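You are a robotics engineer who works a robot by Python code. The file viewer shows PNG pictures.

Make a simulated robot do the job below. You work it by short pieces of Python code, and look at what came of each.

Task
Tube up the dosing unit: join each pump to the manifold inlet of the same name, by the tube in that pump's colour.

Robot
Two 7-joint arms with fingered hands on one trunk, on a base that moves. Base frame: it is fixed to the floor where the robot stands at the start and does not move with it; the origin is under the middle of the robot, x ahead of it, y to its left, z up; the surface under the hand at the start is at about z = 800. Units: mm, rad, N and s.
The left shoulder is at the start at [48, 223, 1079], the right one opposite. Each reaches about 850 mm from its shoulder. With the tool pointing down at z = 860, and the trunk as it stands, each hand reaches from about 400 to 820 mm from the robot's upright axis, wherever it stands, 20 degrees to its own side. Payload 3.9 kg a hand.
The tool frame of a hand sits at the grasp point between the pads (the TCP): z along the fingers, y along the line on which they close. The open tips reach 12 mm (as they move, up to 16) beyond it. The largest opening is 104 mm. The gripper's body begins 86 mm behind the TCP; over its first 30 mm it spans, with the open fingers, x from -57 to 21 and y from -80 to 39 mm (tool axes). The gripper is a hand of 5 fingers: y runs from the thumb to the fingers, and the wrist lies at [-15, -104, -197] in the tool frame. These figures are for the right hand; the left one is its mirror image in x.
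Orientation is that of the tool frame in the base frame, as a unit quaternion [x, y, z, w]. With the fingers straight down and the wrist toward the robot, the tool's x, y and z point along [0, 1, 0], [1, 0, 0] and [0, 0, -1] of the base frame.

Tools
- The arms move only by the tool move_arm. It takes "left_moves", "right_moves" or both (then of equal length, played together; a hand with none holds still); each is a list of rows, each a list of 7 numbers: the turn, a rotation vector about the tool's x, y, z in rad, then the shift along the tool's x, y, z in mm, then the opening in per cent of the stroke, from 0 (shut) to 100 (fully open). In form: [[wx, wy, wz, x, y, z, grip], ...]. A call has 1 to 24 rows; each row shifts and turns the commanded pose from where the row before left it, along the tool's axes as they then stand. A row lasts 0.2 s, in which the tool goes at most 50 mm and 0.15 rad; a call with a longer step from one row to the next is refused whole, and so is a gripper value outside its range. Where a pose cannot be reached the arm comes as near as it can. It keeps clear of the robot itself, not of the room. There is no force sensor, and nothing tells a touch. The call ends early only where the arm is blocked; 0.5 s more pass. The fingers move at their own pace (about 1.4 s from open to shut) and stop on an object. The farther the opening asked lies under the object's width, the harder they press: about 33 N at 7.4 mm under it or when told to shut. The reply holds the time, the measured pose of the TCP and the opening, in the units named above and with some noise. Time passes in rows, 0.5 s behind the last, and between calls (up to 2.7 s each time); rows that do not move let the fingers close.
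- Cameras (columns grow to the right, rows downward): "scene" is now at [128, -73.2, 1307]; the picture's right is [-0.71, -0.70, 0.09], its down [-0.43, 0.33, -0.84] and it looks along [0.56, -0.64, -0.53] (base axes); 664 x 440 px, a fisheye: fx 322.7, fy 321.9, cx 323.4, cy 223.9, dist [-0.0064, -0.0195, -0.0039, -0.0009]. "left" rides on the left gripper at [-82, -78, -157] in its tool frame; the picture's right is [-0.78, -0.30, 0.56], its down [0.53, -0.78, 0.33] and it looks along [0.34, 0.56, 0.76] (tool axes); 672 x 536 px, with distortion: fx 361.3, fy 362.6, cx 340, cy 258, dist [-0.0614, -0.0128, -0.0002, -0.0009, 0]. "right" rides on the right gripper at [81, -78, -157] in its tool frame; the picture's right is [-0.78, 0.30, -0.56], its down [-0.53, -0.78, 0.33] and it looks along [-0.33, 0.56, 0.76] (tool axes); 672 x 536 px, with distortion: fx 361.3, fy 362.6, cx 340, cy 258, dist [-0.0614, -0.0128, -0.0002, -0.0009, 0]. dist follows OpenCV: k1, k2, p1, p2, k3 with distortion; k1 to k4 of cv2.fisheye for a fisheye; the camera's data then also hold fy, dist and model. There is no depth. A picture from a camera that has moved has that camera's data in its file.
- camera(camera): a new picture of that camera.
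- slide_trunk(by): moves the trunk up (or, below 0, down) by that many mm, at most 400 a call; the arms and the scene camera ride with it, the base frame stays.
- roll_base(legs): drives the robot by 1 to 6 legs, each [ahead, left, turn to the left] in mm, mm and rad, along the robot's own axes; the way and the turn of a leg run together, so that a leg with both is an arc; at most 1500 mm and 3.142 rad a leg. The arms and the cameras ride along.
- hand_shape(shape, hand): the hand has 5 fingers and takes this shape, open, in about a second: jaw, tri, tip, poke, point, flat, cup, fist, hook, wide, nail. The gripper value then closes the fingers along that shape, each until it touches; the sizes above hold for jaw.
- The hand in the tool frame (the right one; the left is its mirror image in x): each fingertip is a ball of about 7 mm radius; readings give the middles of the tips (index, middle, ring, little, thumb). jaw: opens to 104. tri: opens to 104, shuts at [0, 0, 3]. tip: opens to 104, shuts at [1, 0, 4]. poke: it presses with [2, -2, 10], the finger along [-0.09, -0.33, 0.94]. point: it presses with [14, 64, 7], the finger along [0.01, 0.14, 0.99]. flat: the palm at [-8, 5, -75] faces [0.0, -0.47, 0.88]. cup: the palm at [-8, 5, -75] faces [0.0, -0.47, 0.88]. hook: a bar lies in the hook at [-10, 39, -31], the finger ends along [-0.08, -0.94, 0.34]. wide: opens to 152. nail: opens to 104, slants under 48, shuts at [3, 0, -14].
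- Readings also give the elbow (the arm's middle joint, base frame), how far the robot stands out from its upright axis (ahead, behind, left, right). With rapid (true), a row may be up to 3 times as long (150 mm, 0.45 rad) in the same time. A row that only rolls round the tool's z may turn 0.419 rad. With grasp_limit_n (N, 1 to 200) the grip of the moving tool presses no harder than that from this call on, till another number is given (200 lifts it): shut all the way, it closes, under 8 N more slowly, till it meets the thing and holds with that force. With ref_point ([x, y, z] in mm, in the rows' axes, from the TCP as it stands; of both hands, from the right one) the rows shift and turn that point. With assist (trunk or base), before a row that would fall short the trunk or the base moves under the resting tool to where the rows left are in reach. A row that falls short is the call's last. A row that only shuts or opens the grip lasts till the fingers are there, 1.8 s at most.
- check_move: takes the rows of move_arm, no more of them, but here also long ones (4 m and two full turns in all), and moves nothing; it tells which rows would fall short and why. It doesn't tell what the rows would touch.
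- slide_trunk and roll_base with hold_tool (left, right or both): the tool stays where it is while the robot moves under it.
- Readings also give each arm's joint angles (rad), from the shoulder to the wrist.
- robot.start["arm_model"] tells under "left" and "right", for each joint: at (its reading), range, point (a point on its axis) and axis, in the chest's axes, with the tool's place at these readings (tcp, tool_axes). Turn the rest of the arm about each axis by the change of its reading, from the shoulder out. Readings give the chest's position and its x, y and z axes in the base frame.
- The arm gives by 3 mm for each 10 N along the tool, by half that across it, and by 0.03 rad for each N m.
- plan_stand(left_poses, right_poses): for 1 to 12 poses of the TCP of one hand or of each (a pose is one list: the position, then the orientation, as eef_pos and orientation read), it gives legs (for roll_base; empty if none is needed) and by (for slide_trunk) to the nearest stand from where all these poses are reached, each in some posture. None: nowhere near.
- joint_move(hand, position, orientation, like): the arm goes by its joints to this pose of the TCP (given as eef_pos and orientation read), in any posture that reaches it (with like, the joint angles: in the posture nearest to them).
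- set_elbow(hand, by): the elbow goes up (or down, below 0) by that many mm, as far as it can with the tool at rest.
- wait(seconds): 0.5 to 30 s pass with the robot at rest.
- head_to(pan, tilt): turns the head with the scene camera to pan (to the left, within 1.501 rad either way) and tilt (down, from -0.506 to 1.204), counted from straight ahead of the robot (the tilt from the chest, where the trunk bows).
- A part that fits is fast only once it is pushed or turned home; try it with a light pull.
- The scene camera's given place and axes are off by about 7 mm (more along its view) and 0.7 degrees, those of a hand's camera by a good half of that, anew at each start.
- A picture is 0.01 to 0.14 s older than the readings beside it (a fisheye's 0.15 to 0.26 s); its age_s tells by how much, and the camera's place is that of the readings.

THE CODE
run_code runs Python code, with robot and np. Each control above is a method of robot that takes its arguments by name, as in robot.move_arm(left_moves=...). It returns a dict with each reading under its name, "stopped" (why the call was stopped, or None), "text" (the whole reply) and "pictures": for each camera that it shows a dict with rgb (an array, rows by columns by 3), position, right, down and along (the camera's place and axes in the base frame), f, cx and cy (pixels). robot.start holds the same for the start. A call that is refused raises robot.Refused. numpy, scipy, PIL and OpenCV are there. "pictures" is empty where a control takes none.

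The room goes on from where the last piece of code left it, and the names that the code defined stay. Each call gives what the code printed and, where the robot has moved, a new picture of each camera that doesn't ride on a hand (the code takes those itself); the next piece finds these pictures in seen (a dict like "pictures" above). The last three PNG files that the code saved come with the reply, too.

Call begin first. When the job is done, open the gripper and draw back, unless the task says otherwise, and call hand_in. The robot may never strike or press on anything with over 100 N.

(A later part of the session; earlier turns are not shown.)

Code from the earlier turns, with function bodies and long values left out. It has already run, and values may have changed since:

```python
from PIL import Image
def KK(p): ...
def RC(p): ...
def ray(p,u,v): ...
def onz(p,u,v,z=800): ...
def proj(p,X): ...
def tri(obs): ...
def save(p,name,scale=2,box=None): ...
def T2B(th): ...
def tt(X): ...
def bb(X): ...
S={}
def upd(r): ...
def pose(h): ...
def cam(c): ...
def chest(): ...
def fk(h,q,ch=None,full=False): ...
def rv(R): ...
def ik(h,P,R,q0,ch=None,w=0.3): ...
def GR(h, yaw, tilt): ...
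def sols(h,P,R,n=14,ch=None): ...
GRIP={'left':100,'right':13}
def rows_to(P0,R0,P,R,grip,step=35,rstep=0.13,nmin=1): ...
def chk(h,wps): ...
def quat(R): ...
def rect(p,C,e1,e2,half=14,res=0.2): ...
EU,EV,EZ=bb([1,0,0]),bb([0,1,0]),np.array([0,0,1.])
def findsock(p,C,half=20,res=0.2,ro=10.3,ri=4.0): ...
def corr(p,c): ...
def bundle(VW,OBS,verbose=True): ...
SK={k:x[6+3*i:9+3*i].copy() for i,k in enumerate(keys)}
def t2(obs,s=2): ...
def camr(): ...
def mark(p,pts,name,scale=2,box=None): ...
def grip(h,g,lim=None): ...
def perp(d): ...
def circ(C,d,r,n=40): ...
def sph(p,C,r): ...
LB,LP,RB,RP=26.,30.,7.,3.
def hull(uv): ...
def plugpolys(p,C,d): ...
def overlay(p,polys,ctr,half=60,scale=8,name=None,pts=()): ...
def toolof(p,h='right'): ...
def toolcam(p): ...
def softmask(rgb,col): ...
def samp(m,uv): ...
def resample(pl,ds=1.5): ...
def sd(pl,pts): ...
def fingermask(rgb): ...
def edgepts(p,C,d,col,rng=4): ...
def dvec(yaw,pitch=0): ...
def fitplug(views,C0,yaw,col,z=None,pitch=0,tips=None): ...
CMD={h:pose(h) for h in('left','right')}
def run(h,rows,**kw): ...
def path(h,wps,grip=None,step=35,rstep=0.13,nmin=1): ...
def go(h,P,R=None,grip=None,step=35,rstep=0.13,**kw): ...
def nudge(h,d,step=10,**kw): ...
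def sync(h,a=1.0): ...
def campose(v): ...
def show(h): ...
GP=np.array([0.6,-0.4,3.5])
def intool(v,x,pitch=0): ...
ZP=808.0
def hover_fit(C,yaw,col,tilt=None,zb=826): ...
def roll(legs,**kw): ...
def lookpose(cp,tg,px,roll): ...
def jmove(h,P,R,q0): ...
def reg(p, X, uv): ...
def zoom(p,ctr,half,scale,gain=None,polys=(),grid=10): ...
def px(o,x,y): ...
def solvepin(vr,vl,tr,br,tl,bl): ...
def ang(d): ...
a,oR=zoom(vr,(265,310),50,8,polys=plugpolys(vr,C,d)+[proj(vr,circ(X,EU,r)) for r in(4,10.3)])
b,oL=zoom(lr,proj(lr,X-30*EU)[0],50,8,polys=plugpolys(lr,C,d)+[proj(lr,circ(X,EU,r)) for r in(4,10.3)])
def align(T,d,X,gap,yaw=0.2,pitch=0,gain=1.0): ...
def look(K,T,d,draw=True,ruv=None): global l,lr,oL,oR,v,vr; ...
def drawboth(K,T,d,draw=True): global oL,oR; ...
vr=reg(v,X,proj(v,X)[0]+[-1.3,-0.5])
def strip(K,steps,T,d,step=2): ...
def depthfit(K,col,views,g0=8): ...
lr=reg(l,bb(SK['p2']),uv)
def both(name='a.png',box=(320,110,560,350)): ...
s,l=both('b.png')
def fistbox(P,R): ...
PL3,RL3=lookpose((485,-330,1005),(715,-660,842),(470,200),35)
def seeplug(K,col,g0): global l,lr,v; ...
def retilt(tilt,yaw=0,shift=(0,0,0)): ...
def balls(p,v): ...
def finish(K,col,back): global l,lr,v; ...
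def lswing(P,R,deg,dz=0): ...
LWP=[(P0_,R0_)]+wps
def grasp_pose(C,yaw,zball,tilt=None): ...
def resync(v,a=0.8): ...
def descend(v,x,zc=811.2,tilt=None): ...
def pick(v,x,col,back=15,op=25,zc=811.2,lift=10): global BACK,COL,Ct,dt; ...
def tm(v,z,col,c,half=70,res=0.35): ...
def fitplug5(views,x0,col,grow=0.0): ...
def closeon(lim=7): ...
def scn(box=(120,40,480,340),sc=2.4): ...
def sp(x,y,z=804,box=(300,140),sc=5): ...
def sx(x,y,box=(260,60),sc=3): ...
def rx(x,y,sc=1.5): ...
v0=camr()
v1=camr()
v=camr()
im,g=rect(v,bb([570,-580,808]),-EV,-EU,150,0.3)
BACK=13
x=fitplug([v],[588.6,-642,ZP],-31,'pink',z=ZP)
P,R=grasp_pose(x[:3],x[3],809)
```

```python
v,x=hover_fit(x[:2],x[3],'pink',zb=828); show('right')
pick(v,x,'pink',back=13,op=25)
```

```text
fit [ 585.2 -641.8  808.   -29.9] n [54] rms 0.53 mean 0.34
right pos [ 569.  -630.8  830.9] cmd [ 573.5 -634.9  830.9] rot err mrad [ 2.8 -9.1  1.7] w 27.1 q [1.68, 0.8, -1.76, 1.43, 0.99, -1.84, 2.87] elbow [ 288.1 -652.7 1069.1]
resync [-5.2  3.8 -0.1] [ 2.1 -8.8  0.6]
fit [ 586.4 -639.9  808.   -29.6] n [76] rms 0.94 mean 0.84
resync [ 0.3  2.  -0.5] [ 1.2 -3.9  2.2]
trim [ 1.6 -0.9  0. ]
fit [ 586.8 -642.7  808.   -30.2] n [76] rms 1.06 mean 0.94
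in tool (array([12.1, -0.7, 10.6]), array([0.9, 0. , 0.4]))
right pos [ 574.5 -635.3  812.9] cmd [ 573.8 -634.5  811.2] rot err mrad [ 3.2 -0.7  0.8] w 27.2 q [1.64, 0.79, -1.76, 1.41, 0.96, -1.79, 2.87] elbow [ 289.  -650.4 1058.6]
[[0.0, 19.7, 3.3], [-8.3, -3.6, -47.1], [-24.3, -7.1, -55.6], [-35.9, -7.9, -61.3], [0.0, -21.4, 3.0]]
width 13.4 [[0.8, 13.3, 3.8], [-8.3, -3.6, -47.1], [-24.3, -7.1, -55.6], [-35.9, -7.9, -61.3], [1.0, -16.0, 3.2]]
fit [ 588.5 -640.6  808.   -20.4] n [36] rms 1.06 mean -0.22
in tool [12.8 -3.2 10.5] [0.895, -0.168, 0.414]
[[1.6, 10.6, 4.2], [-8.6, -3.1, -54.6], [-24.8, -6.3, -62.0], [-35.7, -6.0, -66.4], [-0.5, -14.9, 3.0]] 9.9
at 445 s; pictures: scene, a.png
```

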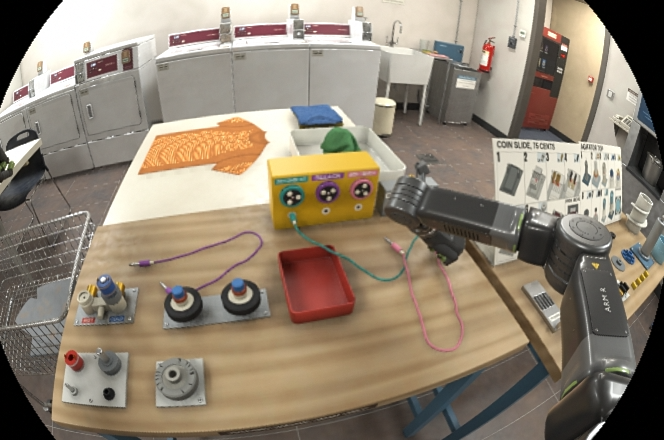

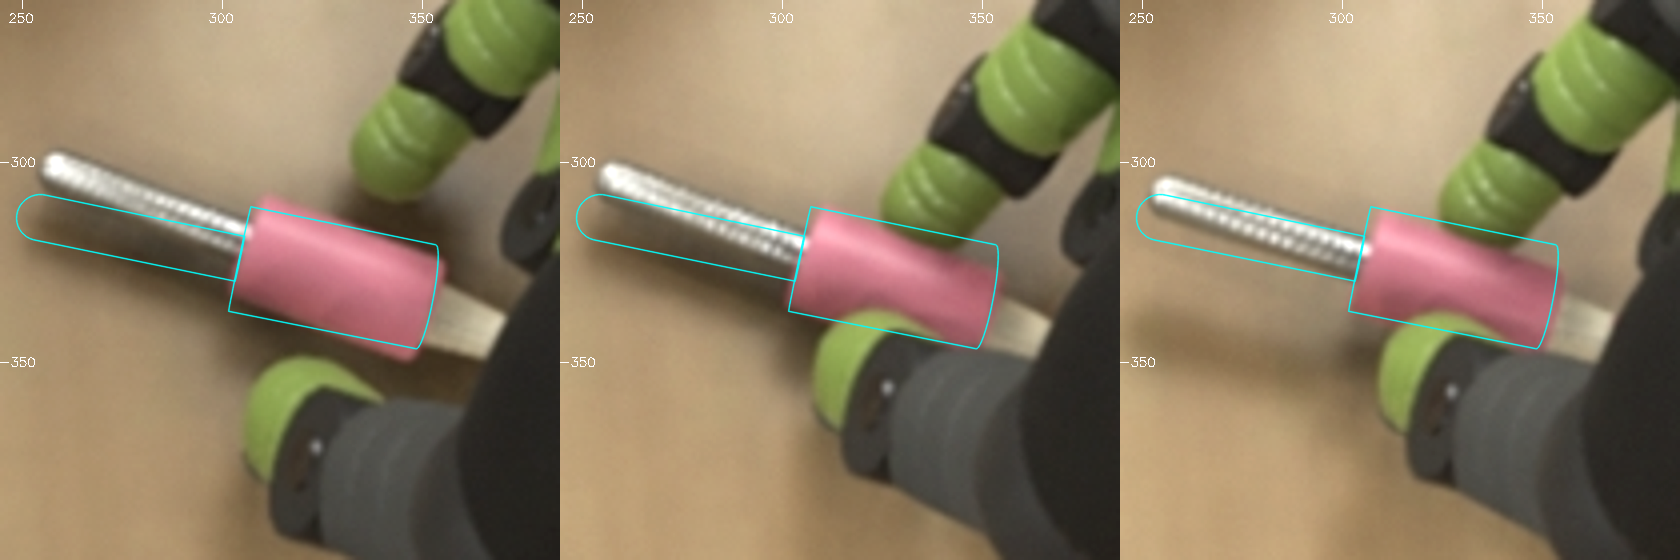

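```python
Ct=np.array([12.3,-2.0,10.3]); dt=np.array([0.906,-0.03,0.423]); dt/=np.linalg.norm(dt)
nudge('right',[0,0,26],step=6)
go('right',bb([610,-635,849]),GR('right',0,25),step=8,rstep=0.06)
go('right',bb([668,SK['m2'][1],847]),None,step=8)
print(S['right_fingertips']); show('right')
sh=bb([0,45,0]); W=[(p+sh,r) for p,r in LWP[::-1]]
chk('left',W); print(fistbox(*W[-1]))
```

```text
[[0.3, 9.7, 3.8], [-8.6, -3.1, -54.6], [-24.8, -6.3, -62.0], [-35.9, -7.0, -67.0], [0.4, -13.7, 2.4]]
right pos [ 667.2 -636.4  846.6] cmd [ 668.  -635.7  847. ] rot err mrad [-1.1 -3.5  0.4] w 10.2 q [1.72, 0.78, -1.78, 1.25, 0.87, -1.41, 2.33] elbow [ 294.2 -647.6 1075. ]
8 rows: every row is in reach
left fingertips at the last pose, as now bent (base frame): [[449.0, -535.0, 967.0], [464.0, -529.0, 967.0], [478.0, -522.0, 970.0], [488.0, -515.0, 974.0], [447.0, -578.0, 949.0]]
(array([ 550.9, -398.9,  903.9]), array([ 705.9, -232.8, 1055.6]))
at 451 s; pictures: scene
```

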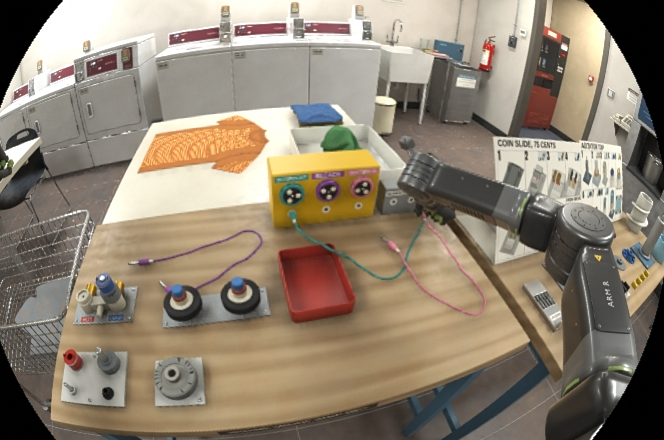

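```python
run('left',path('left',W[1:],step=30,rstep=0.12)); show('left'); show('right')
K='m2'; X=bb(SK[K]); v=camr(); Pc,Rc=campose(v); d=Rc@dt; T=Pc+Rc@Ct+(LP-RP)*d; print(tt(T),ang(d))
look(K,T,d); save(l,'l.png',1.5)
```

```text
left pos [ 640.1 -363.6  923.9] cmd [ 644.4 -360.7  925.3] rot err mrad [1.5 0.8 3.8] w 0.2 q [1.7, 0.2, -1.74, 1.29, -2.33, 0.2, -2.34] elbow [ 373.3   61.7 1074.5]
right pos [ 669.3 -637.3  847.8] cmd [ 668.  -635.7  847. ] rot err mrad [ 1.1 -1.9  1. ] w 10.2 q [1.72, 0.78, -1.79, 1.25, 0.87, -1.4, 2.33] elbow [ 290.8 -645.7 1079.7]
[ 709.6 -635.2  842.9] (np.float64(1.6224358532682055), np.float64(-0.07722584472898472))
left sock [-2.2  0.4] 0.96; right sock [0.  0.2] 0.96
(218, 260, 8) (424, 153, 10)
at 458 s; pictures: scene, a.png, l.png
```

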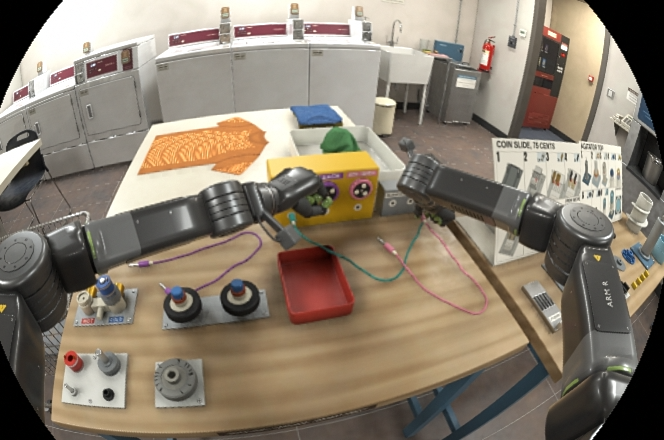

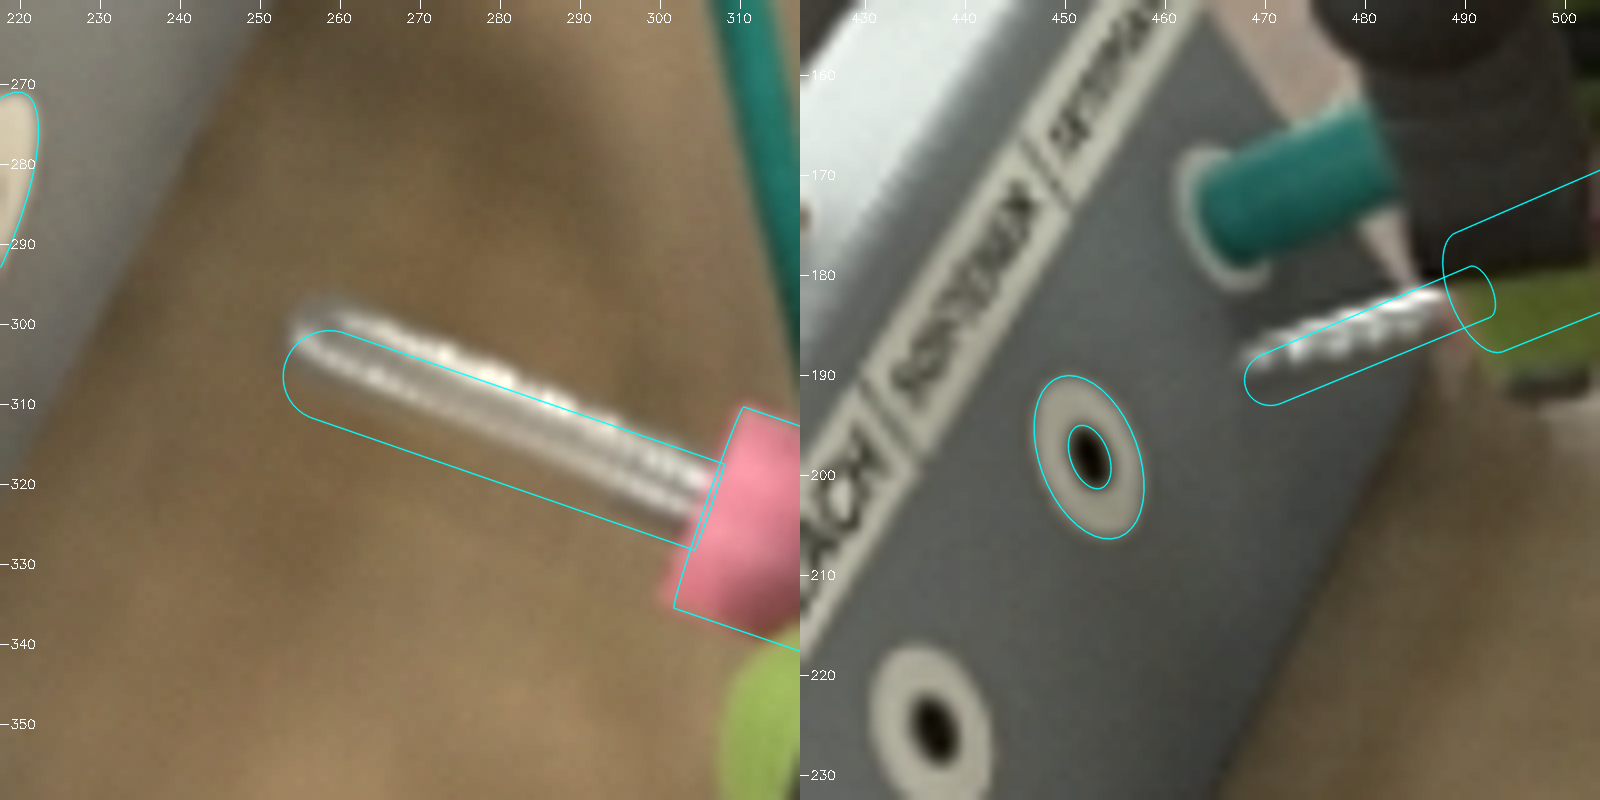

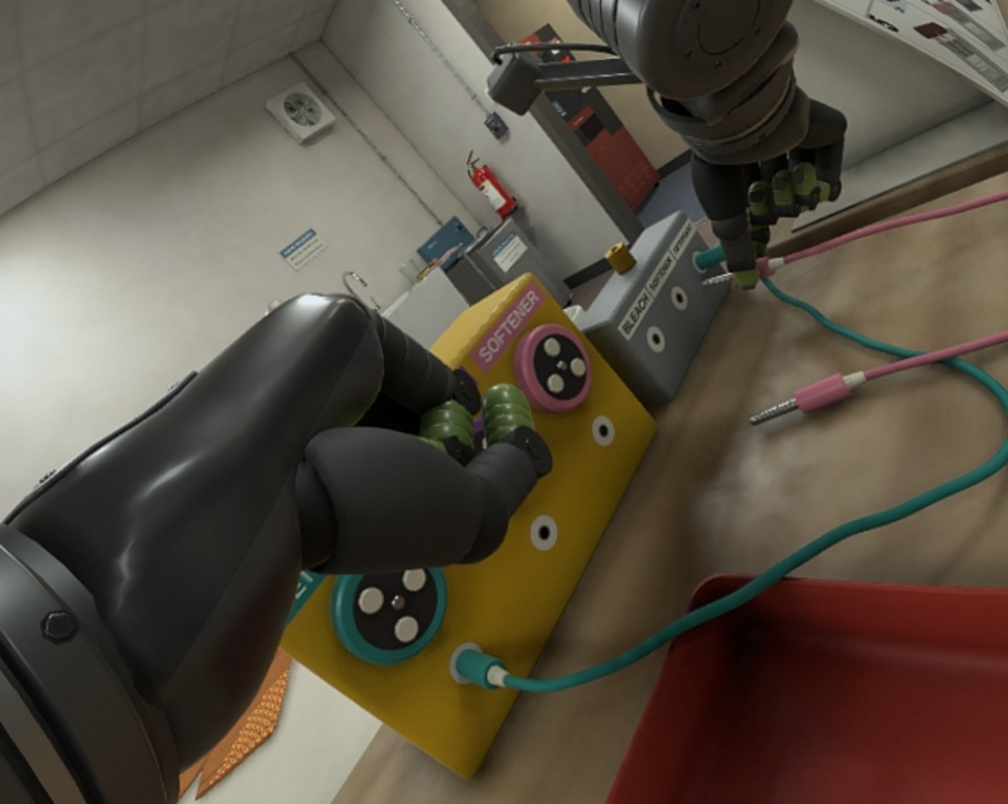

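```python
T,d,e=solvepin(vr,lr,px(oR,333,338),px(oR,708,499),px(oL,468,373),px(oL,645,303)); print(tt(T)-SK[K],ang(d),e)
T,d=align(T,d,X,12,gain=0.7); look(K,T,d)
```

```text
[-25.7  -1.9   0.7] (np.float64(-3.263278770616056), np.float64(-1.1285599147758876)) [0.36322267326619, 0.36322267326607927]
left sock [-2.4  1.7] 0.96; right sock [-0.8 -1.7] 0.96
(218, 260, 8) (425, 152, 10)
at 459 s; pictures: scene, a.png
```

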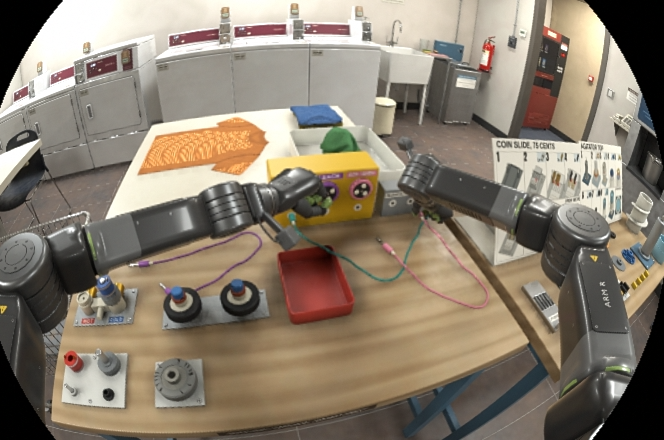

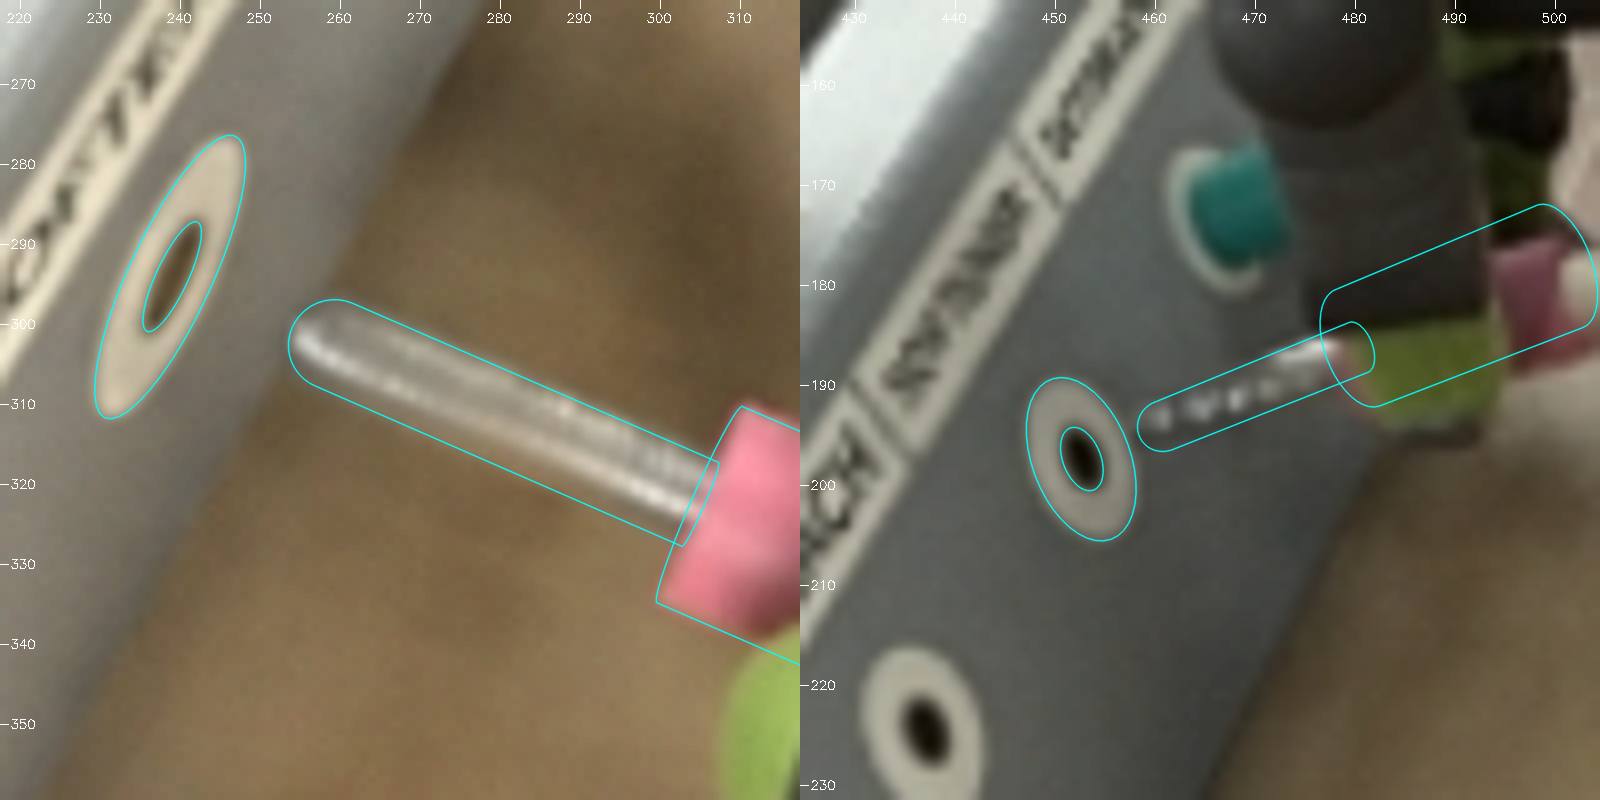

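```python
T=strip(K,[7,6,6,6],T,d)
```

```text
depth cmd -2.0 tcp [ 687.5 -638.5  847. ] [ 689.1 -638.1  847.2] cmd [ 688.6 -635.7  845.7] [0.3, 9.7, 3.8] [0.4, -13.7, 2.4]
depth cmd 4.0 tcp [ 692.7 -638.4  846.4] [ 694.8 -637.1  845.6] cmd [ 694.6 -635.7  845.7] [0.3, 9.7, 3.8] [-0.5, -13.9, 2.7]
depth cmd 10.0 tcp [ 701.3 -636.7  846.5] [ 701.6 -636.8  844.6] cmd [ 700.6 -635.7  845.7] [1.9, 5.2, 3.2] [0.9, -7.8, 2.0]
depth cmd 16.0 tcp [ 705.4 -635.8  845. ] [ 707.4 -636.8  844.9] cmd [ 706.6 -635.7  845.7] [2.0, 3.4, 3.6] [0.5, -6.7, 2.7]
at 465 s; pictures: scene, a.png
```

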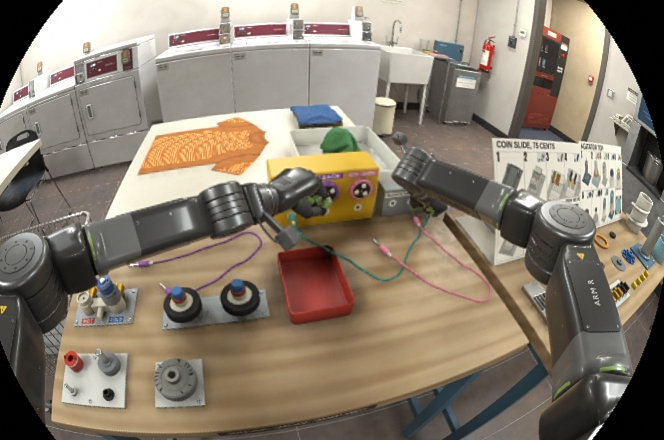

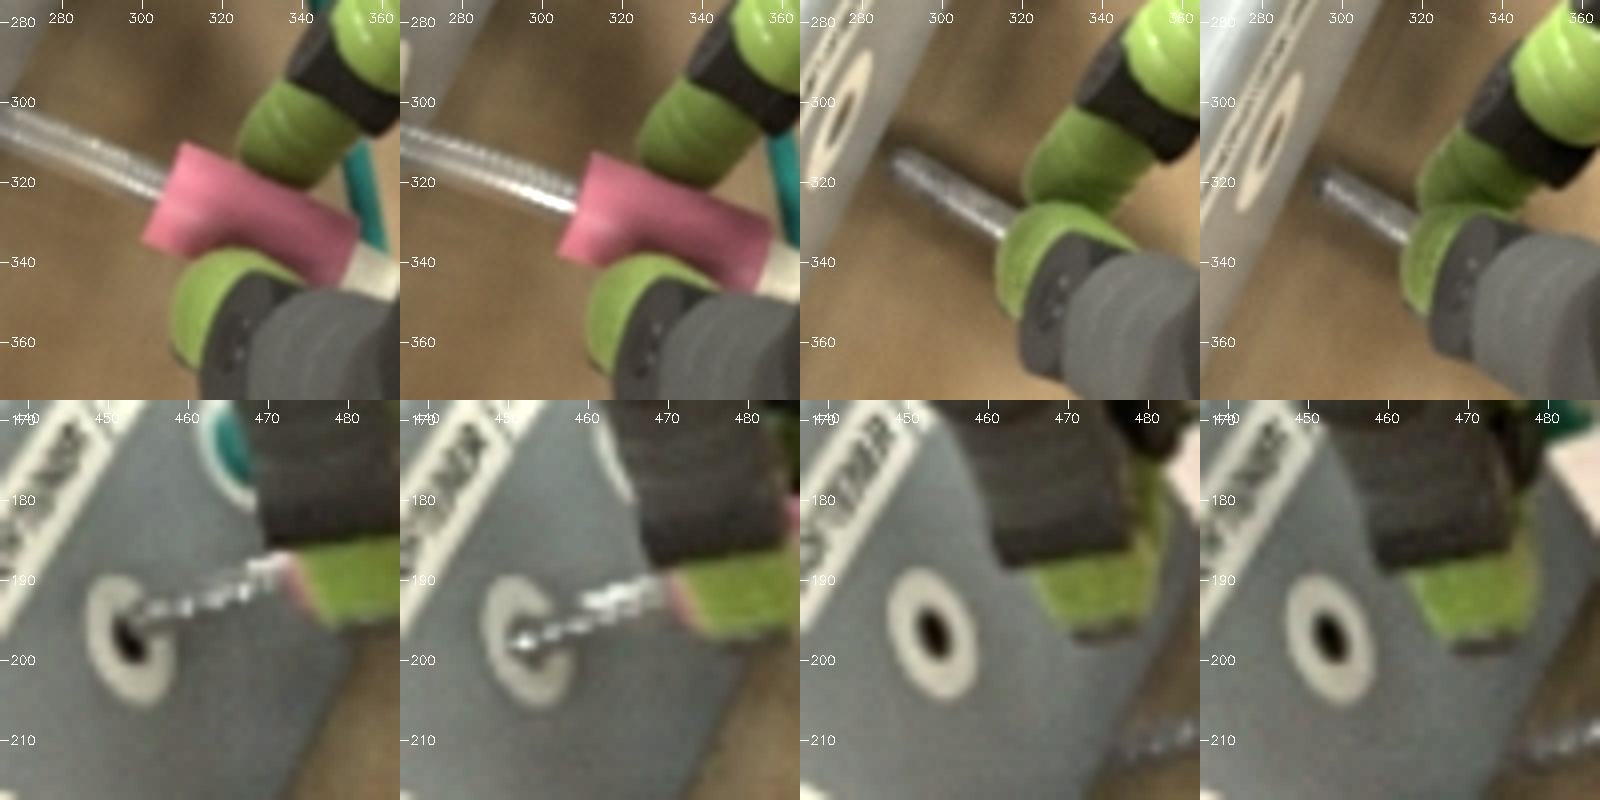

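```python
nudge('right',[-15,0,10],step=6); grip('right',25); nudge('right',[-30,0,15],step=10)
v=camr(); l=cam('left')
im,g=rect(v,bb([660,-630,808]),-EV,-EU,100,0.25)
b=zoom(l,(490,200),80,5)[0]
Image.fromarray(np.hstack([im[:800],b])).save('a.png')
```

```text
width 27.9 [[-0.2, 19.5, 3.7], [-7.7, -4.5, -46.8], [-24.8, -7.0, -54.7], [-35.7, -9.2, -62.0], [0.1, -21.0, 3.0]]
at 468 s; pictures: scene, a.png
```

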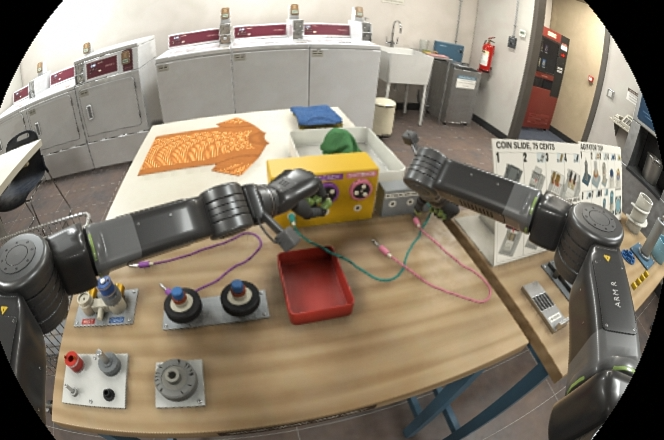

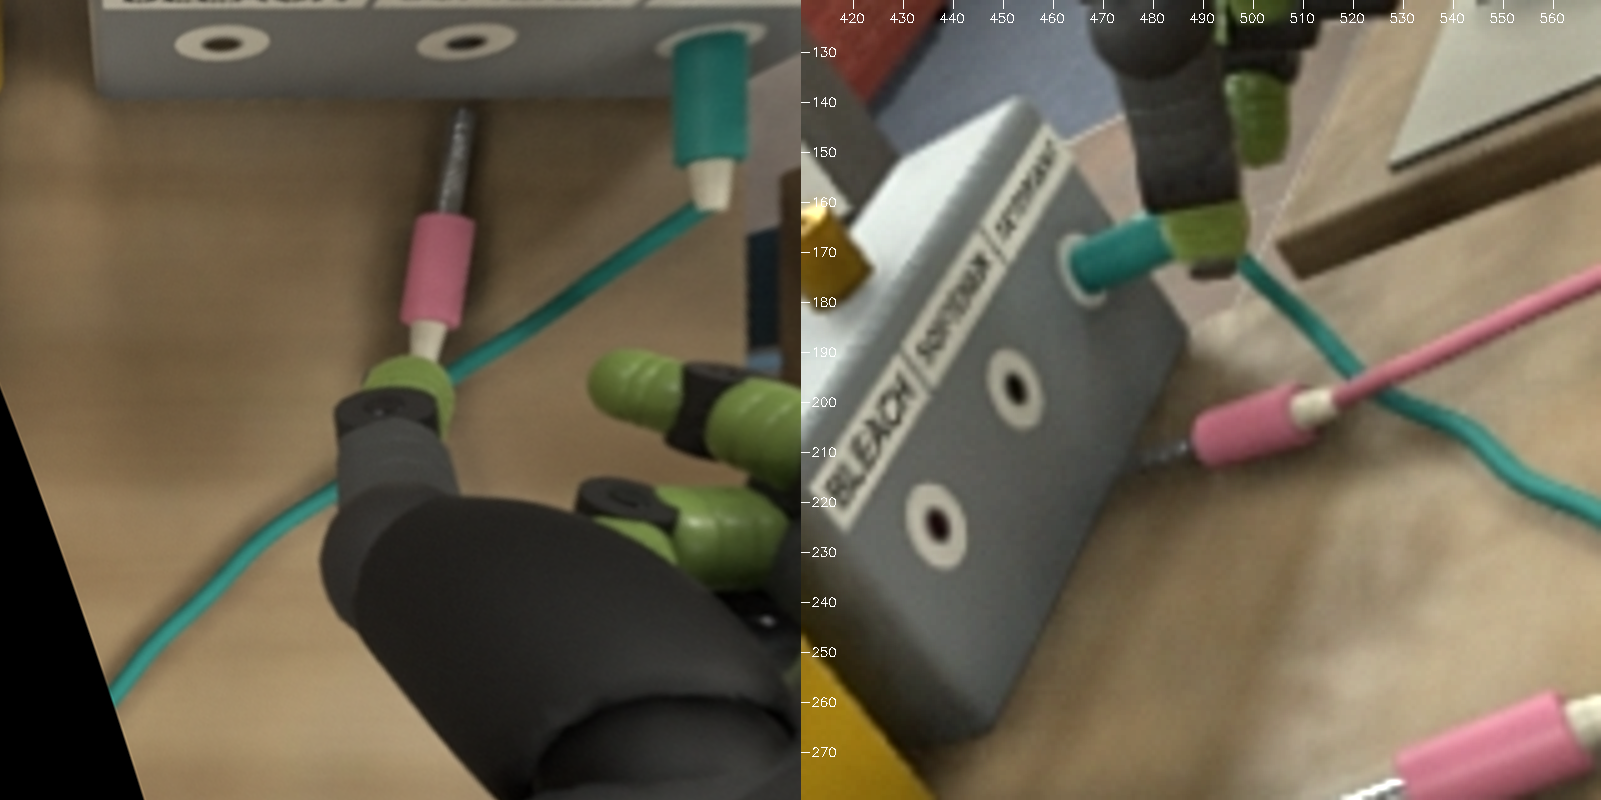

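```python
go('right',bb([600,-634,850]),GR('right',0,15),step=12)
v=camr(); l=cam('left')
im,g=rect(v,bb([640,-630,810]),-EV,-EU,100,0.25)
b,oL=zoom(l,(540,190),80,5)
Image.fromarray(np.hstack([im[:800],b])).save('a.png'); print(oL)
```

```text
(460, 110, 5)
at 470 s; pictures: scene, a.png
```

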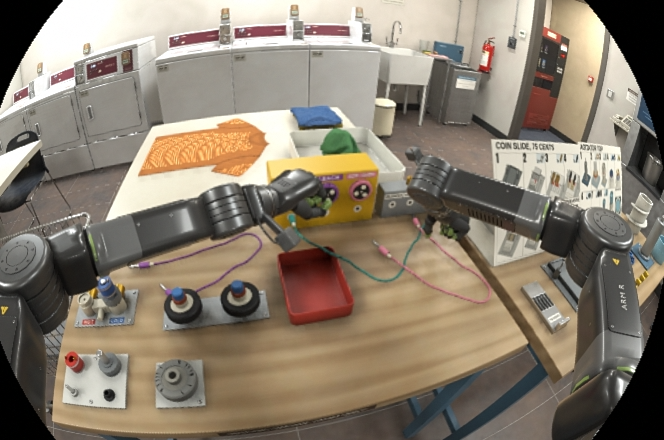

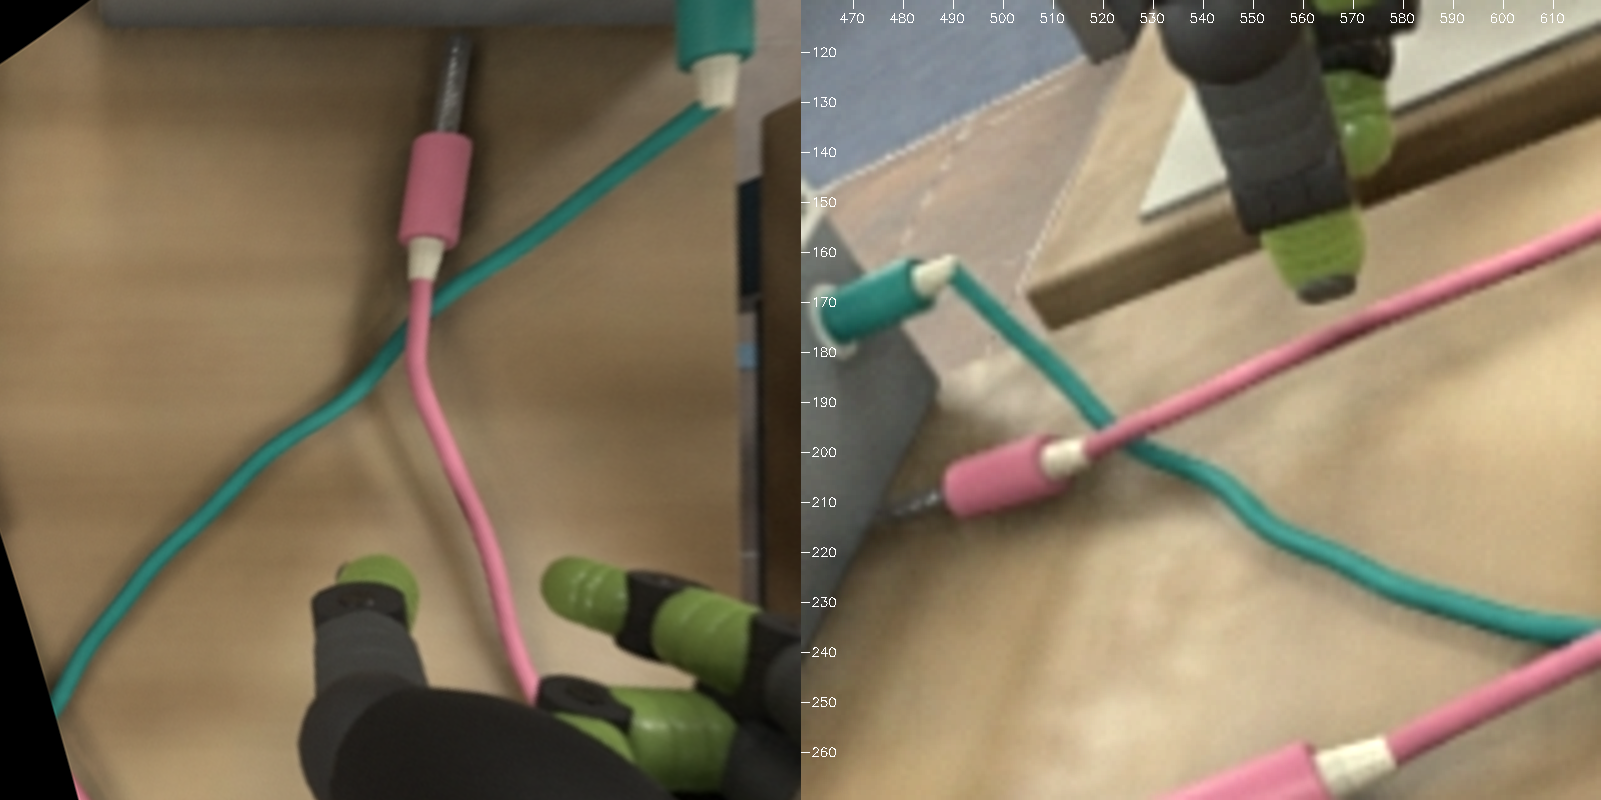

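```python
uvR=proj(v,bb([640-(455-400)*.25,-630-(450-400)*.25,810]))[0]
uv,sc,_=findsock(l,X); lr=reg(l,X,uv)
for z in (804,807,810,813,816):
    Pz=onz(v,*uvR,z); q=proj(lr,Pz)[0]; print(z,tt(Pz),(q-[460,110]+.5)*5+[801,0])
print(tt(campose(v)[0]),tt(CMD['right'][0]))
```

```text
804 [ 626.  -644.9  804. ] [1310.4  382.3]
807 [ 626.1 -643.7  807. ] [1302.3  374.5]
810 [ 626.3 -642.5  810. ] [1294.1  366.6]
813 [ 626.4 -641.3  813. ] [1285.8  358.7]
816 [ 626.5 -640.1  816. ] [1277.5  350.6]
[ 599.6 -634.9  849.3] [ 600. -634.  850.]
at 470 s; pictures: none, as the robot has not moved
```

```python
grip('right',17)
R=GR('right',22,10); G=bb([626,-641.5,811.5]); P=G-R@GP
go('right',P+[0,0,25],R,step=10); go('right',P,R,step=5)
v0=camr(); print(tt(campose(v0)[0]),tt(P))
closeon(7); v1=camr()
nudge('right',[-5,0,14],step=3); v2=camr(); l=cam('left'); print(S['right_fingertips'])
Image.fromarray(np.hstack([zoom(v,(290,300),100,3,grid=50)[0] for v in (v0,v2)]+[zoom(l,(530,190),75,4,grid=50)[0]])).save('a.png')
```

```text
width 19.6 [[-0.8, 14.7, 4.1], [-7.7, -4.5, -46.8], [-24.8, -7.0, -54.7], [-36.5, -7.8, -61.9], [-0.1, -16.7, 2.7]]
[ 626.2 -642.8  814.7] [ 625.  -642.3  814.8]
width 0.0 [[0.2, 6.3, 5.2], [-7.7, -4.5, -46.8], [-24.8, -7.0, -54.7], [-36.5, -7.8, -61.9], [-0.4, -9.1, 5.2]]
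0.0 [[1.4, 5.3, 4.7], [-8.0, -4.6, -56.2], [-25.4, -7.3, -62.2], [-35.2, -7.8, -69.3], [-0.3, -9.7, 3.9]]
[[1.4, 5.3, 4.7], [-7.2, -2.5, -59.0], [-25.1, -3.9, -66.1], [-36.8, -5.4, -70.1], [-0.3, -9.7, 3.9]]
at 478 s; pictures: scene, a.png
```

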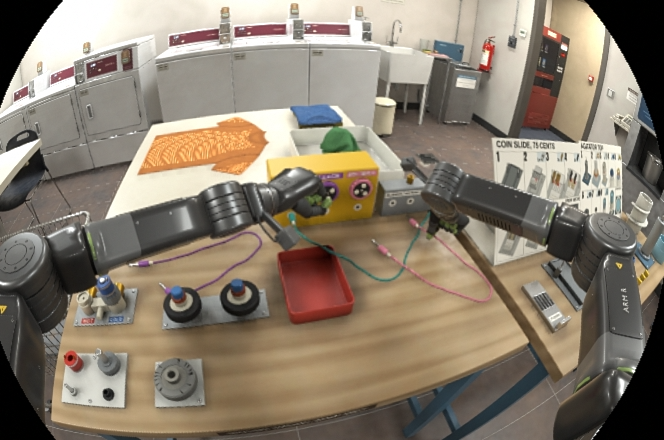

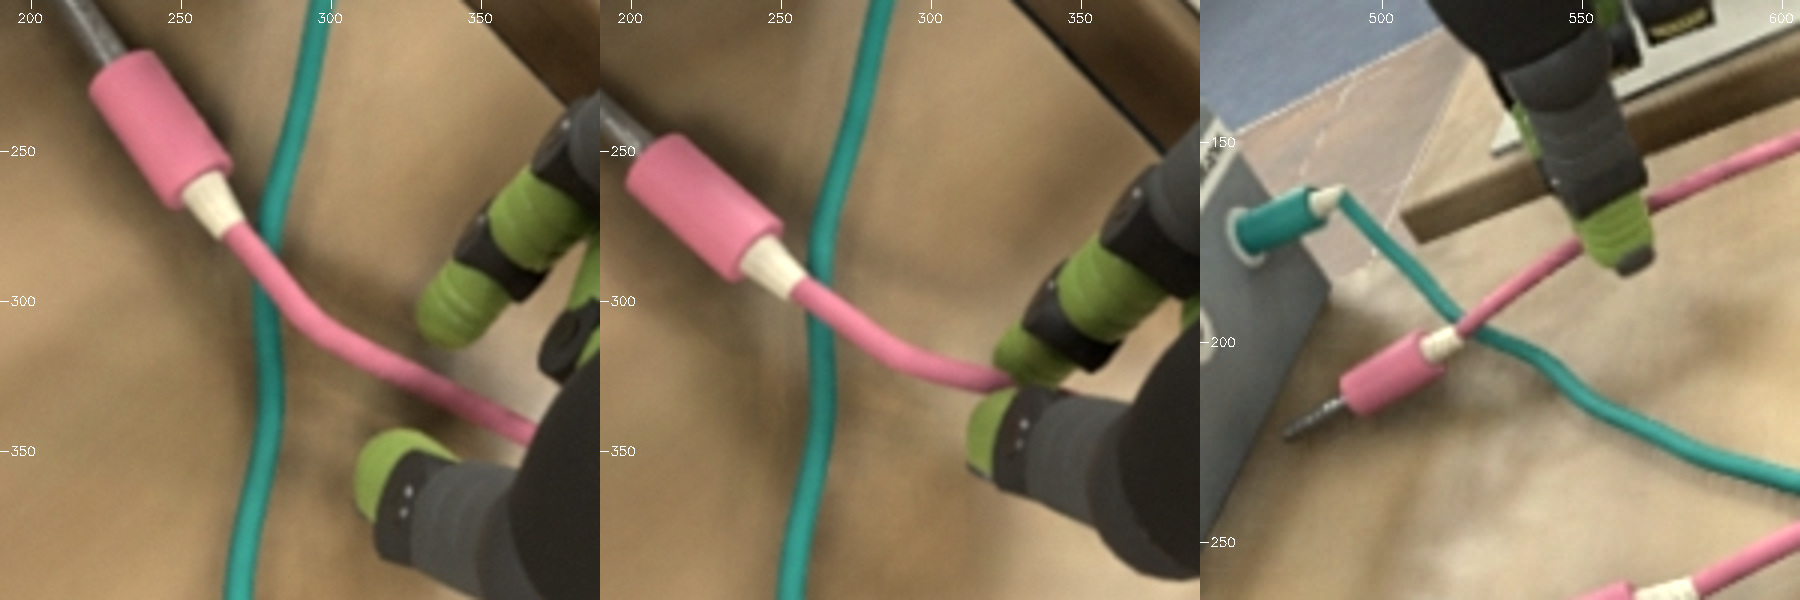

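```python
nudge('right',[-10,0,16],step=4)
go('right',bb([525,-630,843]),GR('right',28,10),step=7)
v0=camr()
go('right',bb([518,-630,814]),GR('right',32,10),step=5)
grip('right',25); nudge('right',[0,0,35],step=8)
go('right',bb([555,-625,865]),GR('right',5,25),step=12)
v=camr(); im,g=rect(v,bb([590,-590,808]),-EV,-EU,120,0.3); Image.fromarray(np.hstack([im[:800],zoom(v0,(290,300),133,3,grid=50)[0][[*range(798),797,797]]])).save('a.png')
```

```text
width 27.2 [[0.3, 21.3, 4.1], [-9.1, -4.5, -47.2], [-24.6, -7.2, -55.1], [-36.1, -8.2, -60.7], [-0.3, -21.2, 2.3]]
at 490 s; pictures: scene, a.png
```

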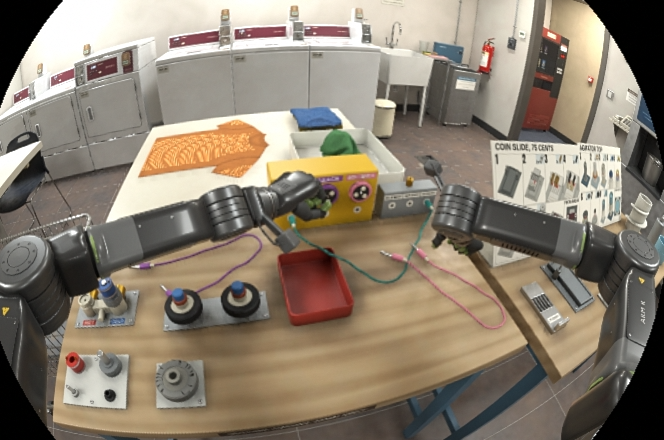

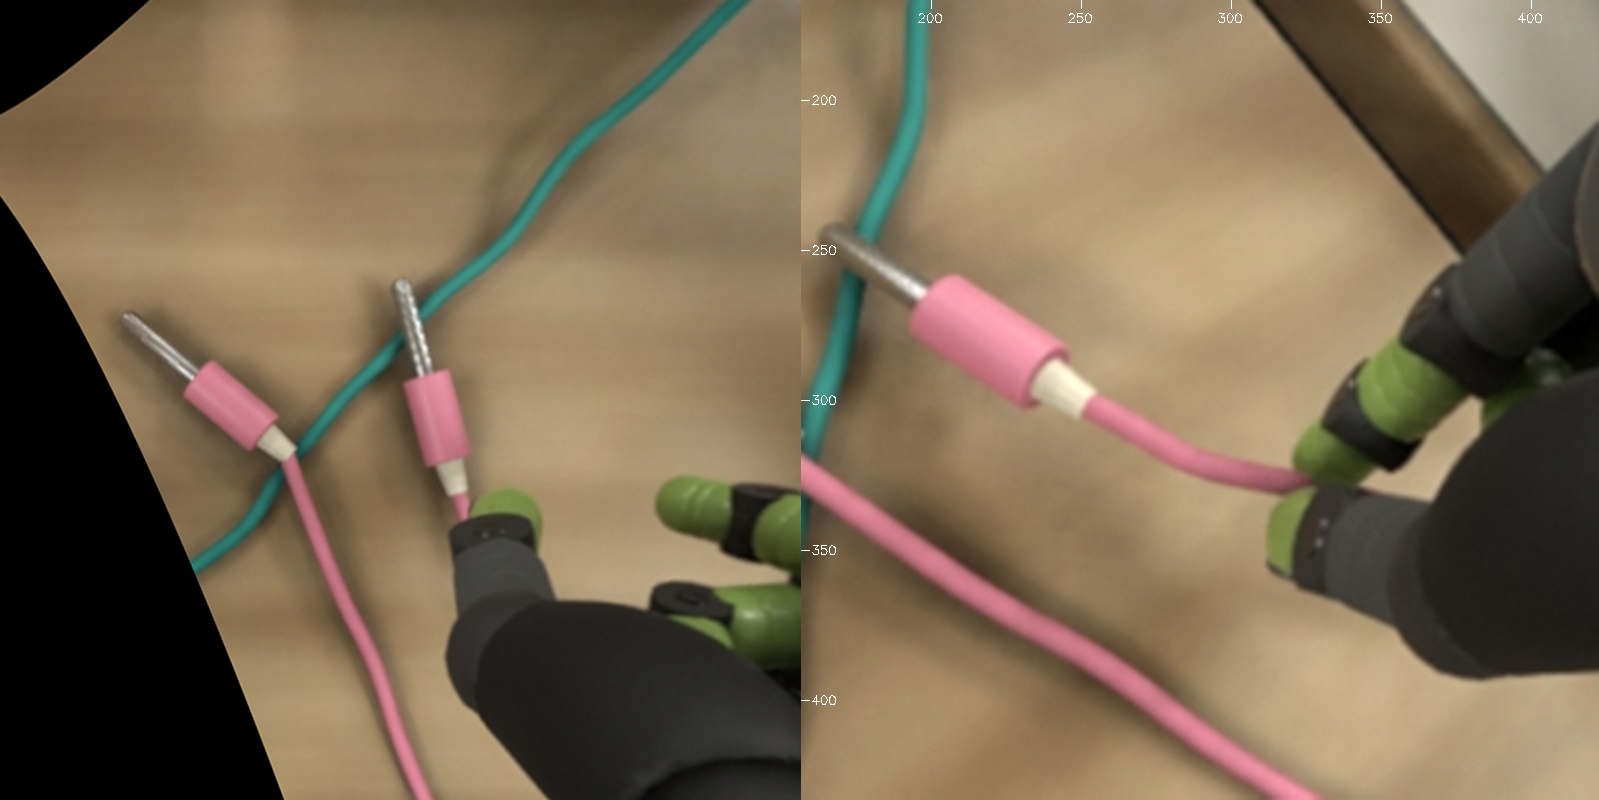

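```python
def pick2(v,x,col,back=13,op=21,zc=809.6,lift=10,lim=7):
    global BACK,Ct,dt,COL
    BACK=back; COL=col
    if op!=GRIP['right']: grip('right',op)
    descend(v,x,zc)
    v0=camr(); x0=fitplug([v0],x[:3],x[3],col,z=ZP); print('in tool',intool(v0,x0),'cam tcp',tt(campose(v0)[0])); show('right'); print(S['right_fingertips'])
    Ct,dt=intool(v0,x0)
    closeon(lim)
    v1=camr()
    nudge('right',[0,0,lift],step=3); v2=camr(); f=np.array(S['right_fingertips']); print(f[0],f[4],'dist %.1f'%np.linalg.norm(f[0]-f[4]),S['right_grip_width'])
    Image.fromarray(np.hstack([zoom(v,(315,330),70,4,polys=plugpolys(toolcam(v),Ct,dt),grid=50)[0] for v in (v0,v1,v2)])).save('a.png')
BACK=13
v,x=hover_fit([597.8,-598.4],12,'pink',zb=830)
pick2(v,x,'pink')
```

```text
fit [ 598.2 -597.4  808.    15. ] n [51] rms 0.52 mean 0.10
width 22.0 [[-0.2, 17.3, 3.9], [-9.1, -4.5, -47.2], [-24.9, -6.9, -55.2], [-36.3, -7.8, -61.2], [-0.6, -17.0, 2.9]]
resync [ 0.7 -0.4 -0.1] [5.  0.3 2.1]
fit [ 596.3 -597.3  808.    14.4] n [56] rms 0.68 mean 0.36
resync [-0.7 -0.7  0.8] [-0.7 -0.5 -1.3]
trim [-0.2  0.7  0. ]
fit [ 598.  -598.3  808.    16.7] n [41] rms 0.96 mean 0.73
in tool (array([12.1, -0.6,  9.6]), array([ 0.9, -0. ,  0.4])) cam tcp [ 583.7 -602.9  811.5]
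right pos [ 583.9 -602.   813. ] cmd [ 583.2 -601.3  809.6] rot err mrad [ 4.3  3.7 -0.3] w 23.9 q [1.68, 1.03, -1.83, 1.75, 0.72, -1.34, 2.39] elbow [ 228.8 -704.1 1069.2]
[[-0.2, 17.3, 3.9], [-9.1, -4.5, -47.2], [-24.9, -6.9, -55.2], [-36.2, -7.6, -62.4], [0.2, -18.7, 2.5]]
width 9.0 [[0.5, 10.0, 4.5], [-9.5, -3.8, -52.1], [-25.3, -6.9, -60.0], [-34.7, -7.9, -67.1], [0.4, -13.4, 3.3]]
8.1 [[0.5, 10.0, 4.5], [-8.6, -2.0, -57.6], [-24.7, -4.9, -65.4], [-35.6, -6.4, -70.6], [0.4, -13.4, 3.3]]
[ 1.  11.   4.4] [  0.2 -13.2   3.3] dist 24.2 6.3
at 498 s; pictures: scene, a.png
```

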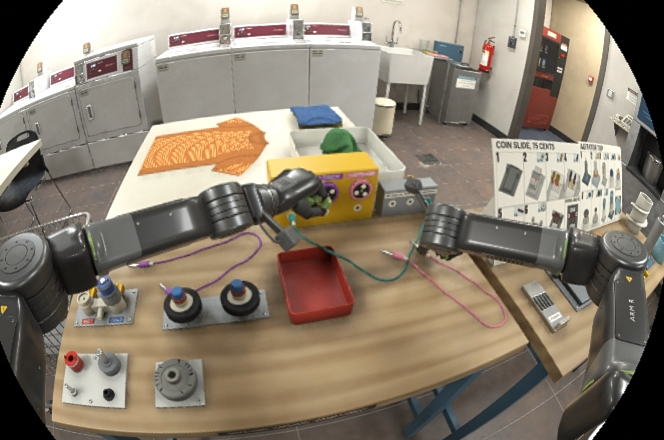

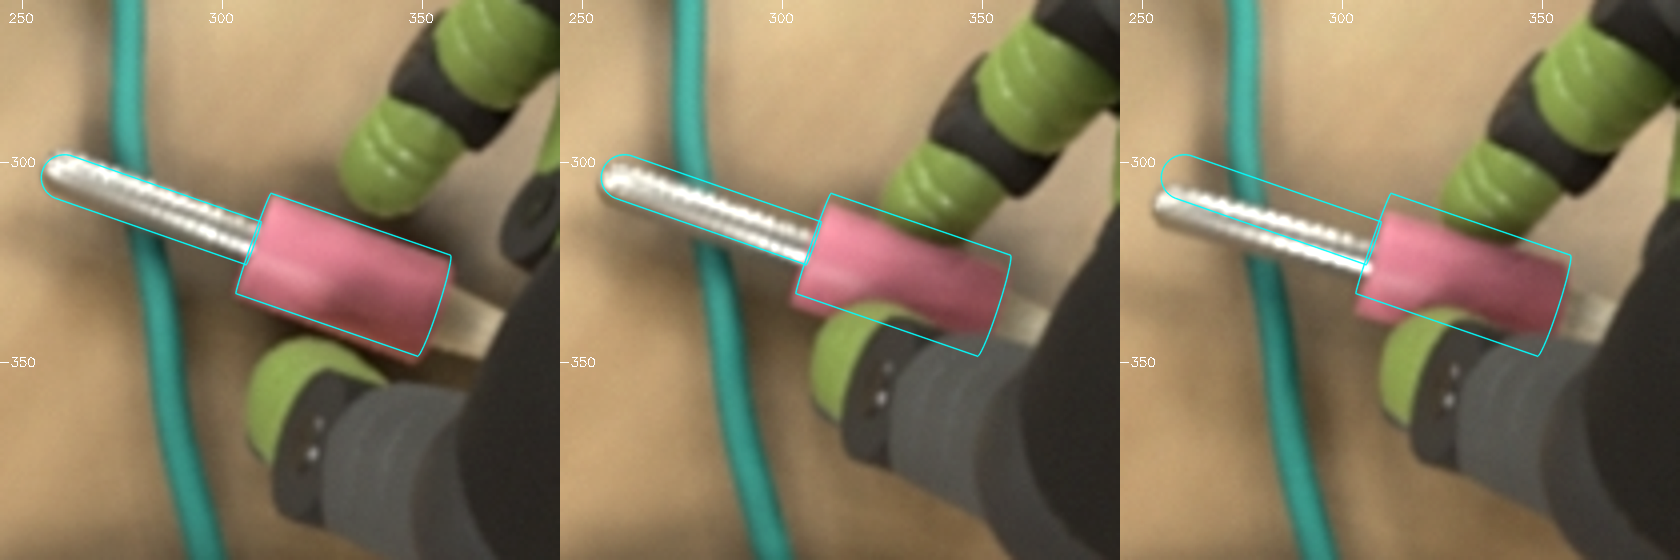

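```python
Ct=np.array([12.3,-2.0,10.0]); dt=np.array([0.906,-0.05,0.423]); dt/=np.linalg.norm(dt)
nudge('right',[0,0,26],step=6)
go('right',bb([615,-625,849]),GR('right',0,25),step=8,rstep=0.06)
go('right',bb([678,SK['m2'][1],846]),None,step=8)
print(S['right_fingertips']); show('right')
v=camr(); Pc,Rc=campose(v); d=Rc@dt; T=Pc+Rc@Ct+(LP-RP)*d; print(tt(T)-SK[K],ang(d))
look(K,T,d)
```

```text
[[1.0, 11.0, 4.4], [-7.5, -3.4, -53.9], [-24.5, -5.8, -61.0], [-36.5, -7.6, -66.8], [1.1, -13.1, 3.6]]
right pos [ 680.7 -635.6  845.1] cmd [ 678.  -635.7  846. ] rot err mrad [ 3.4 -0.4  1.5] w 9.5 q [1.71, 0.74, -1.78, 1.19, 0.88, -1.38, 2.31] elbow [ 295.8 -638.7 1076.8]
[-15.6   3.   -0.3] (np.float64(2.8903337826318616), np.float64(-0.025789966845291005))
left sock [-2.3  2. ] 0.96; right sock [-1.5 -1.2] 0.95
(218, 260, 8) (425, 152, 10)
at 503 s; pictures: scene, a.png
```

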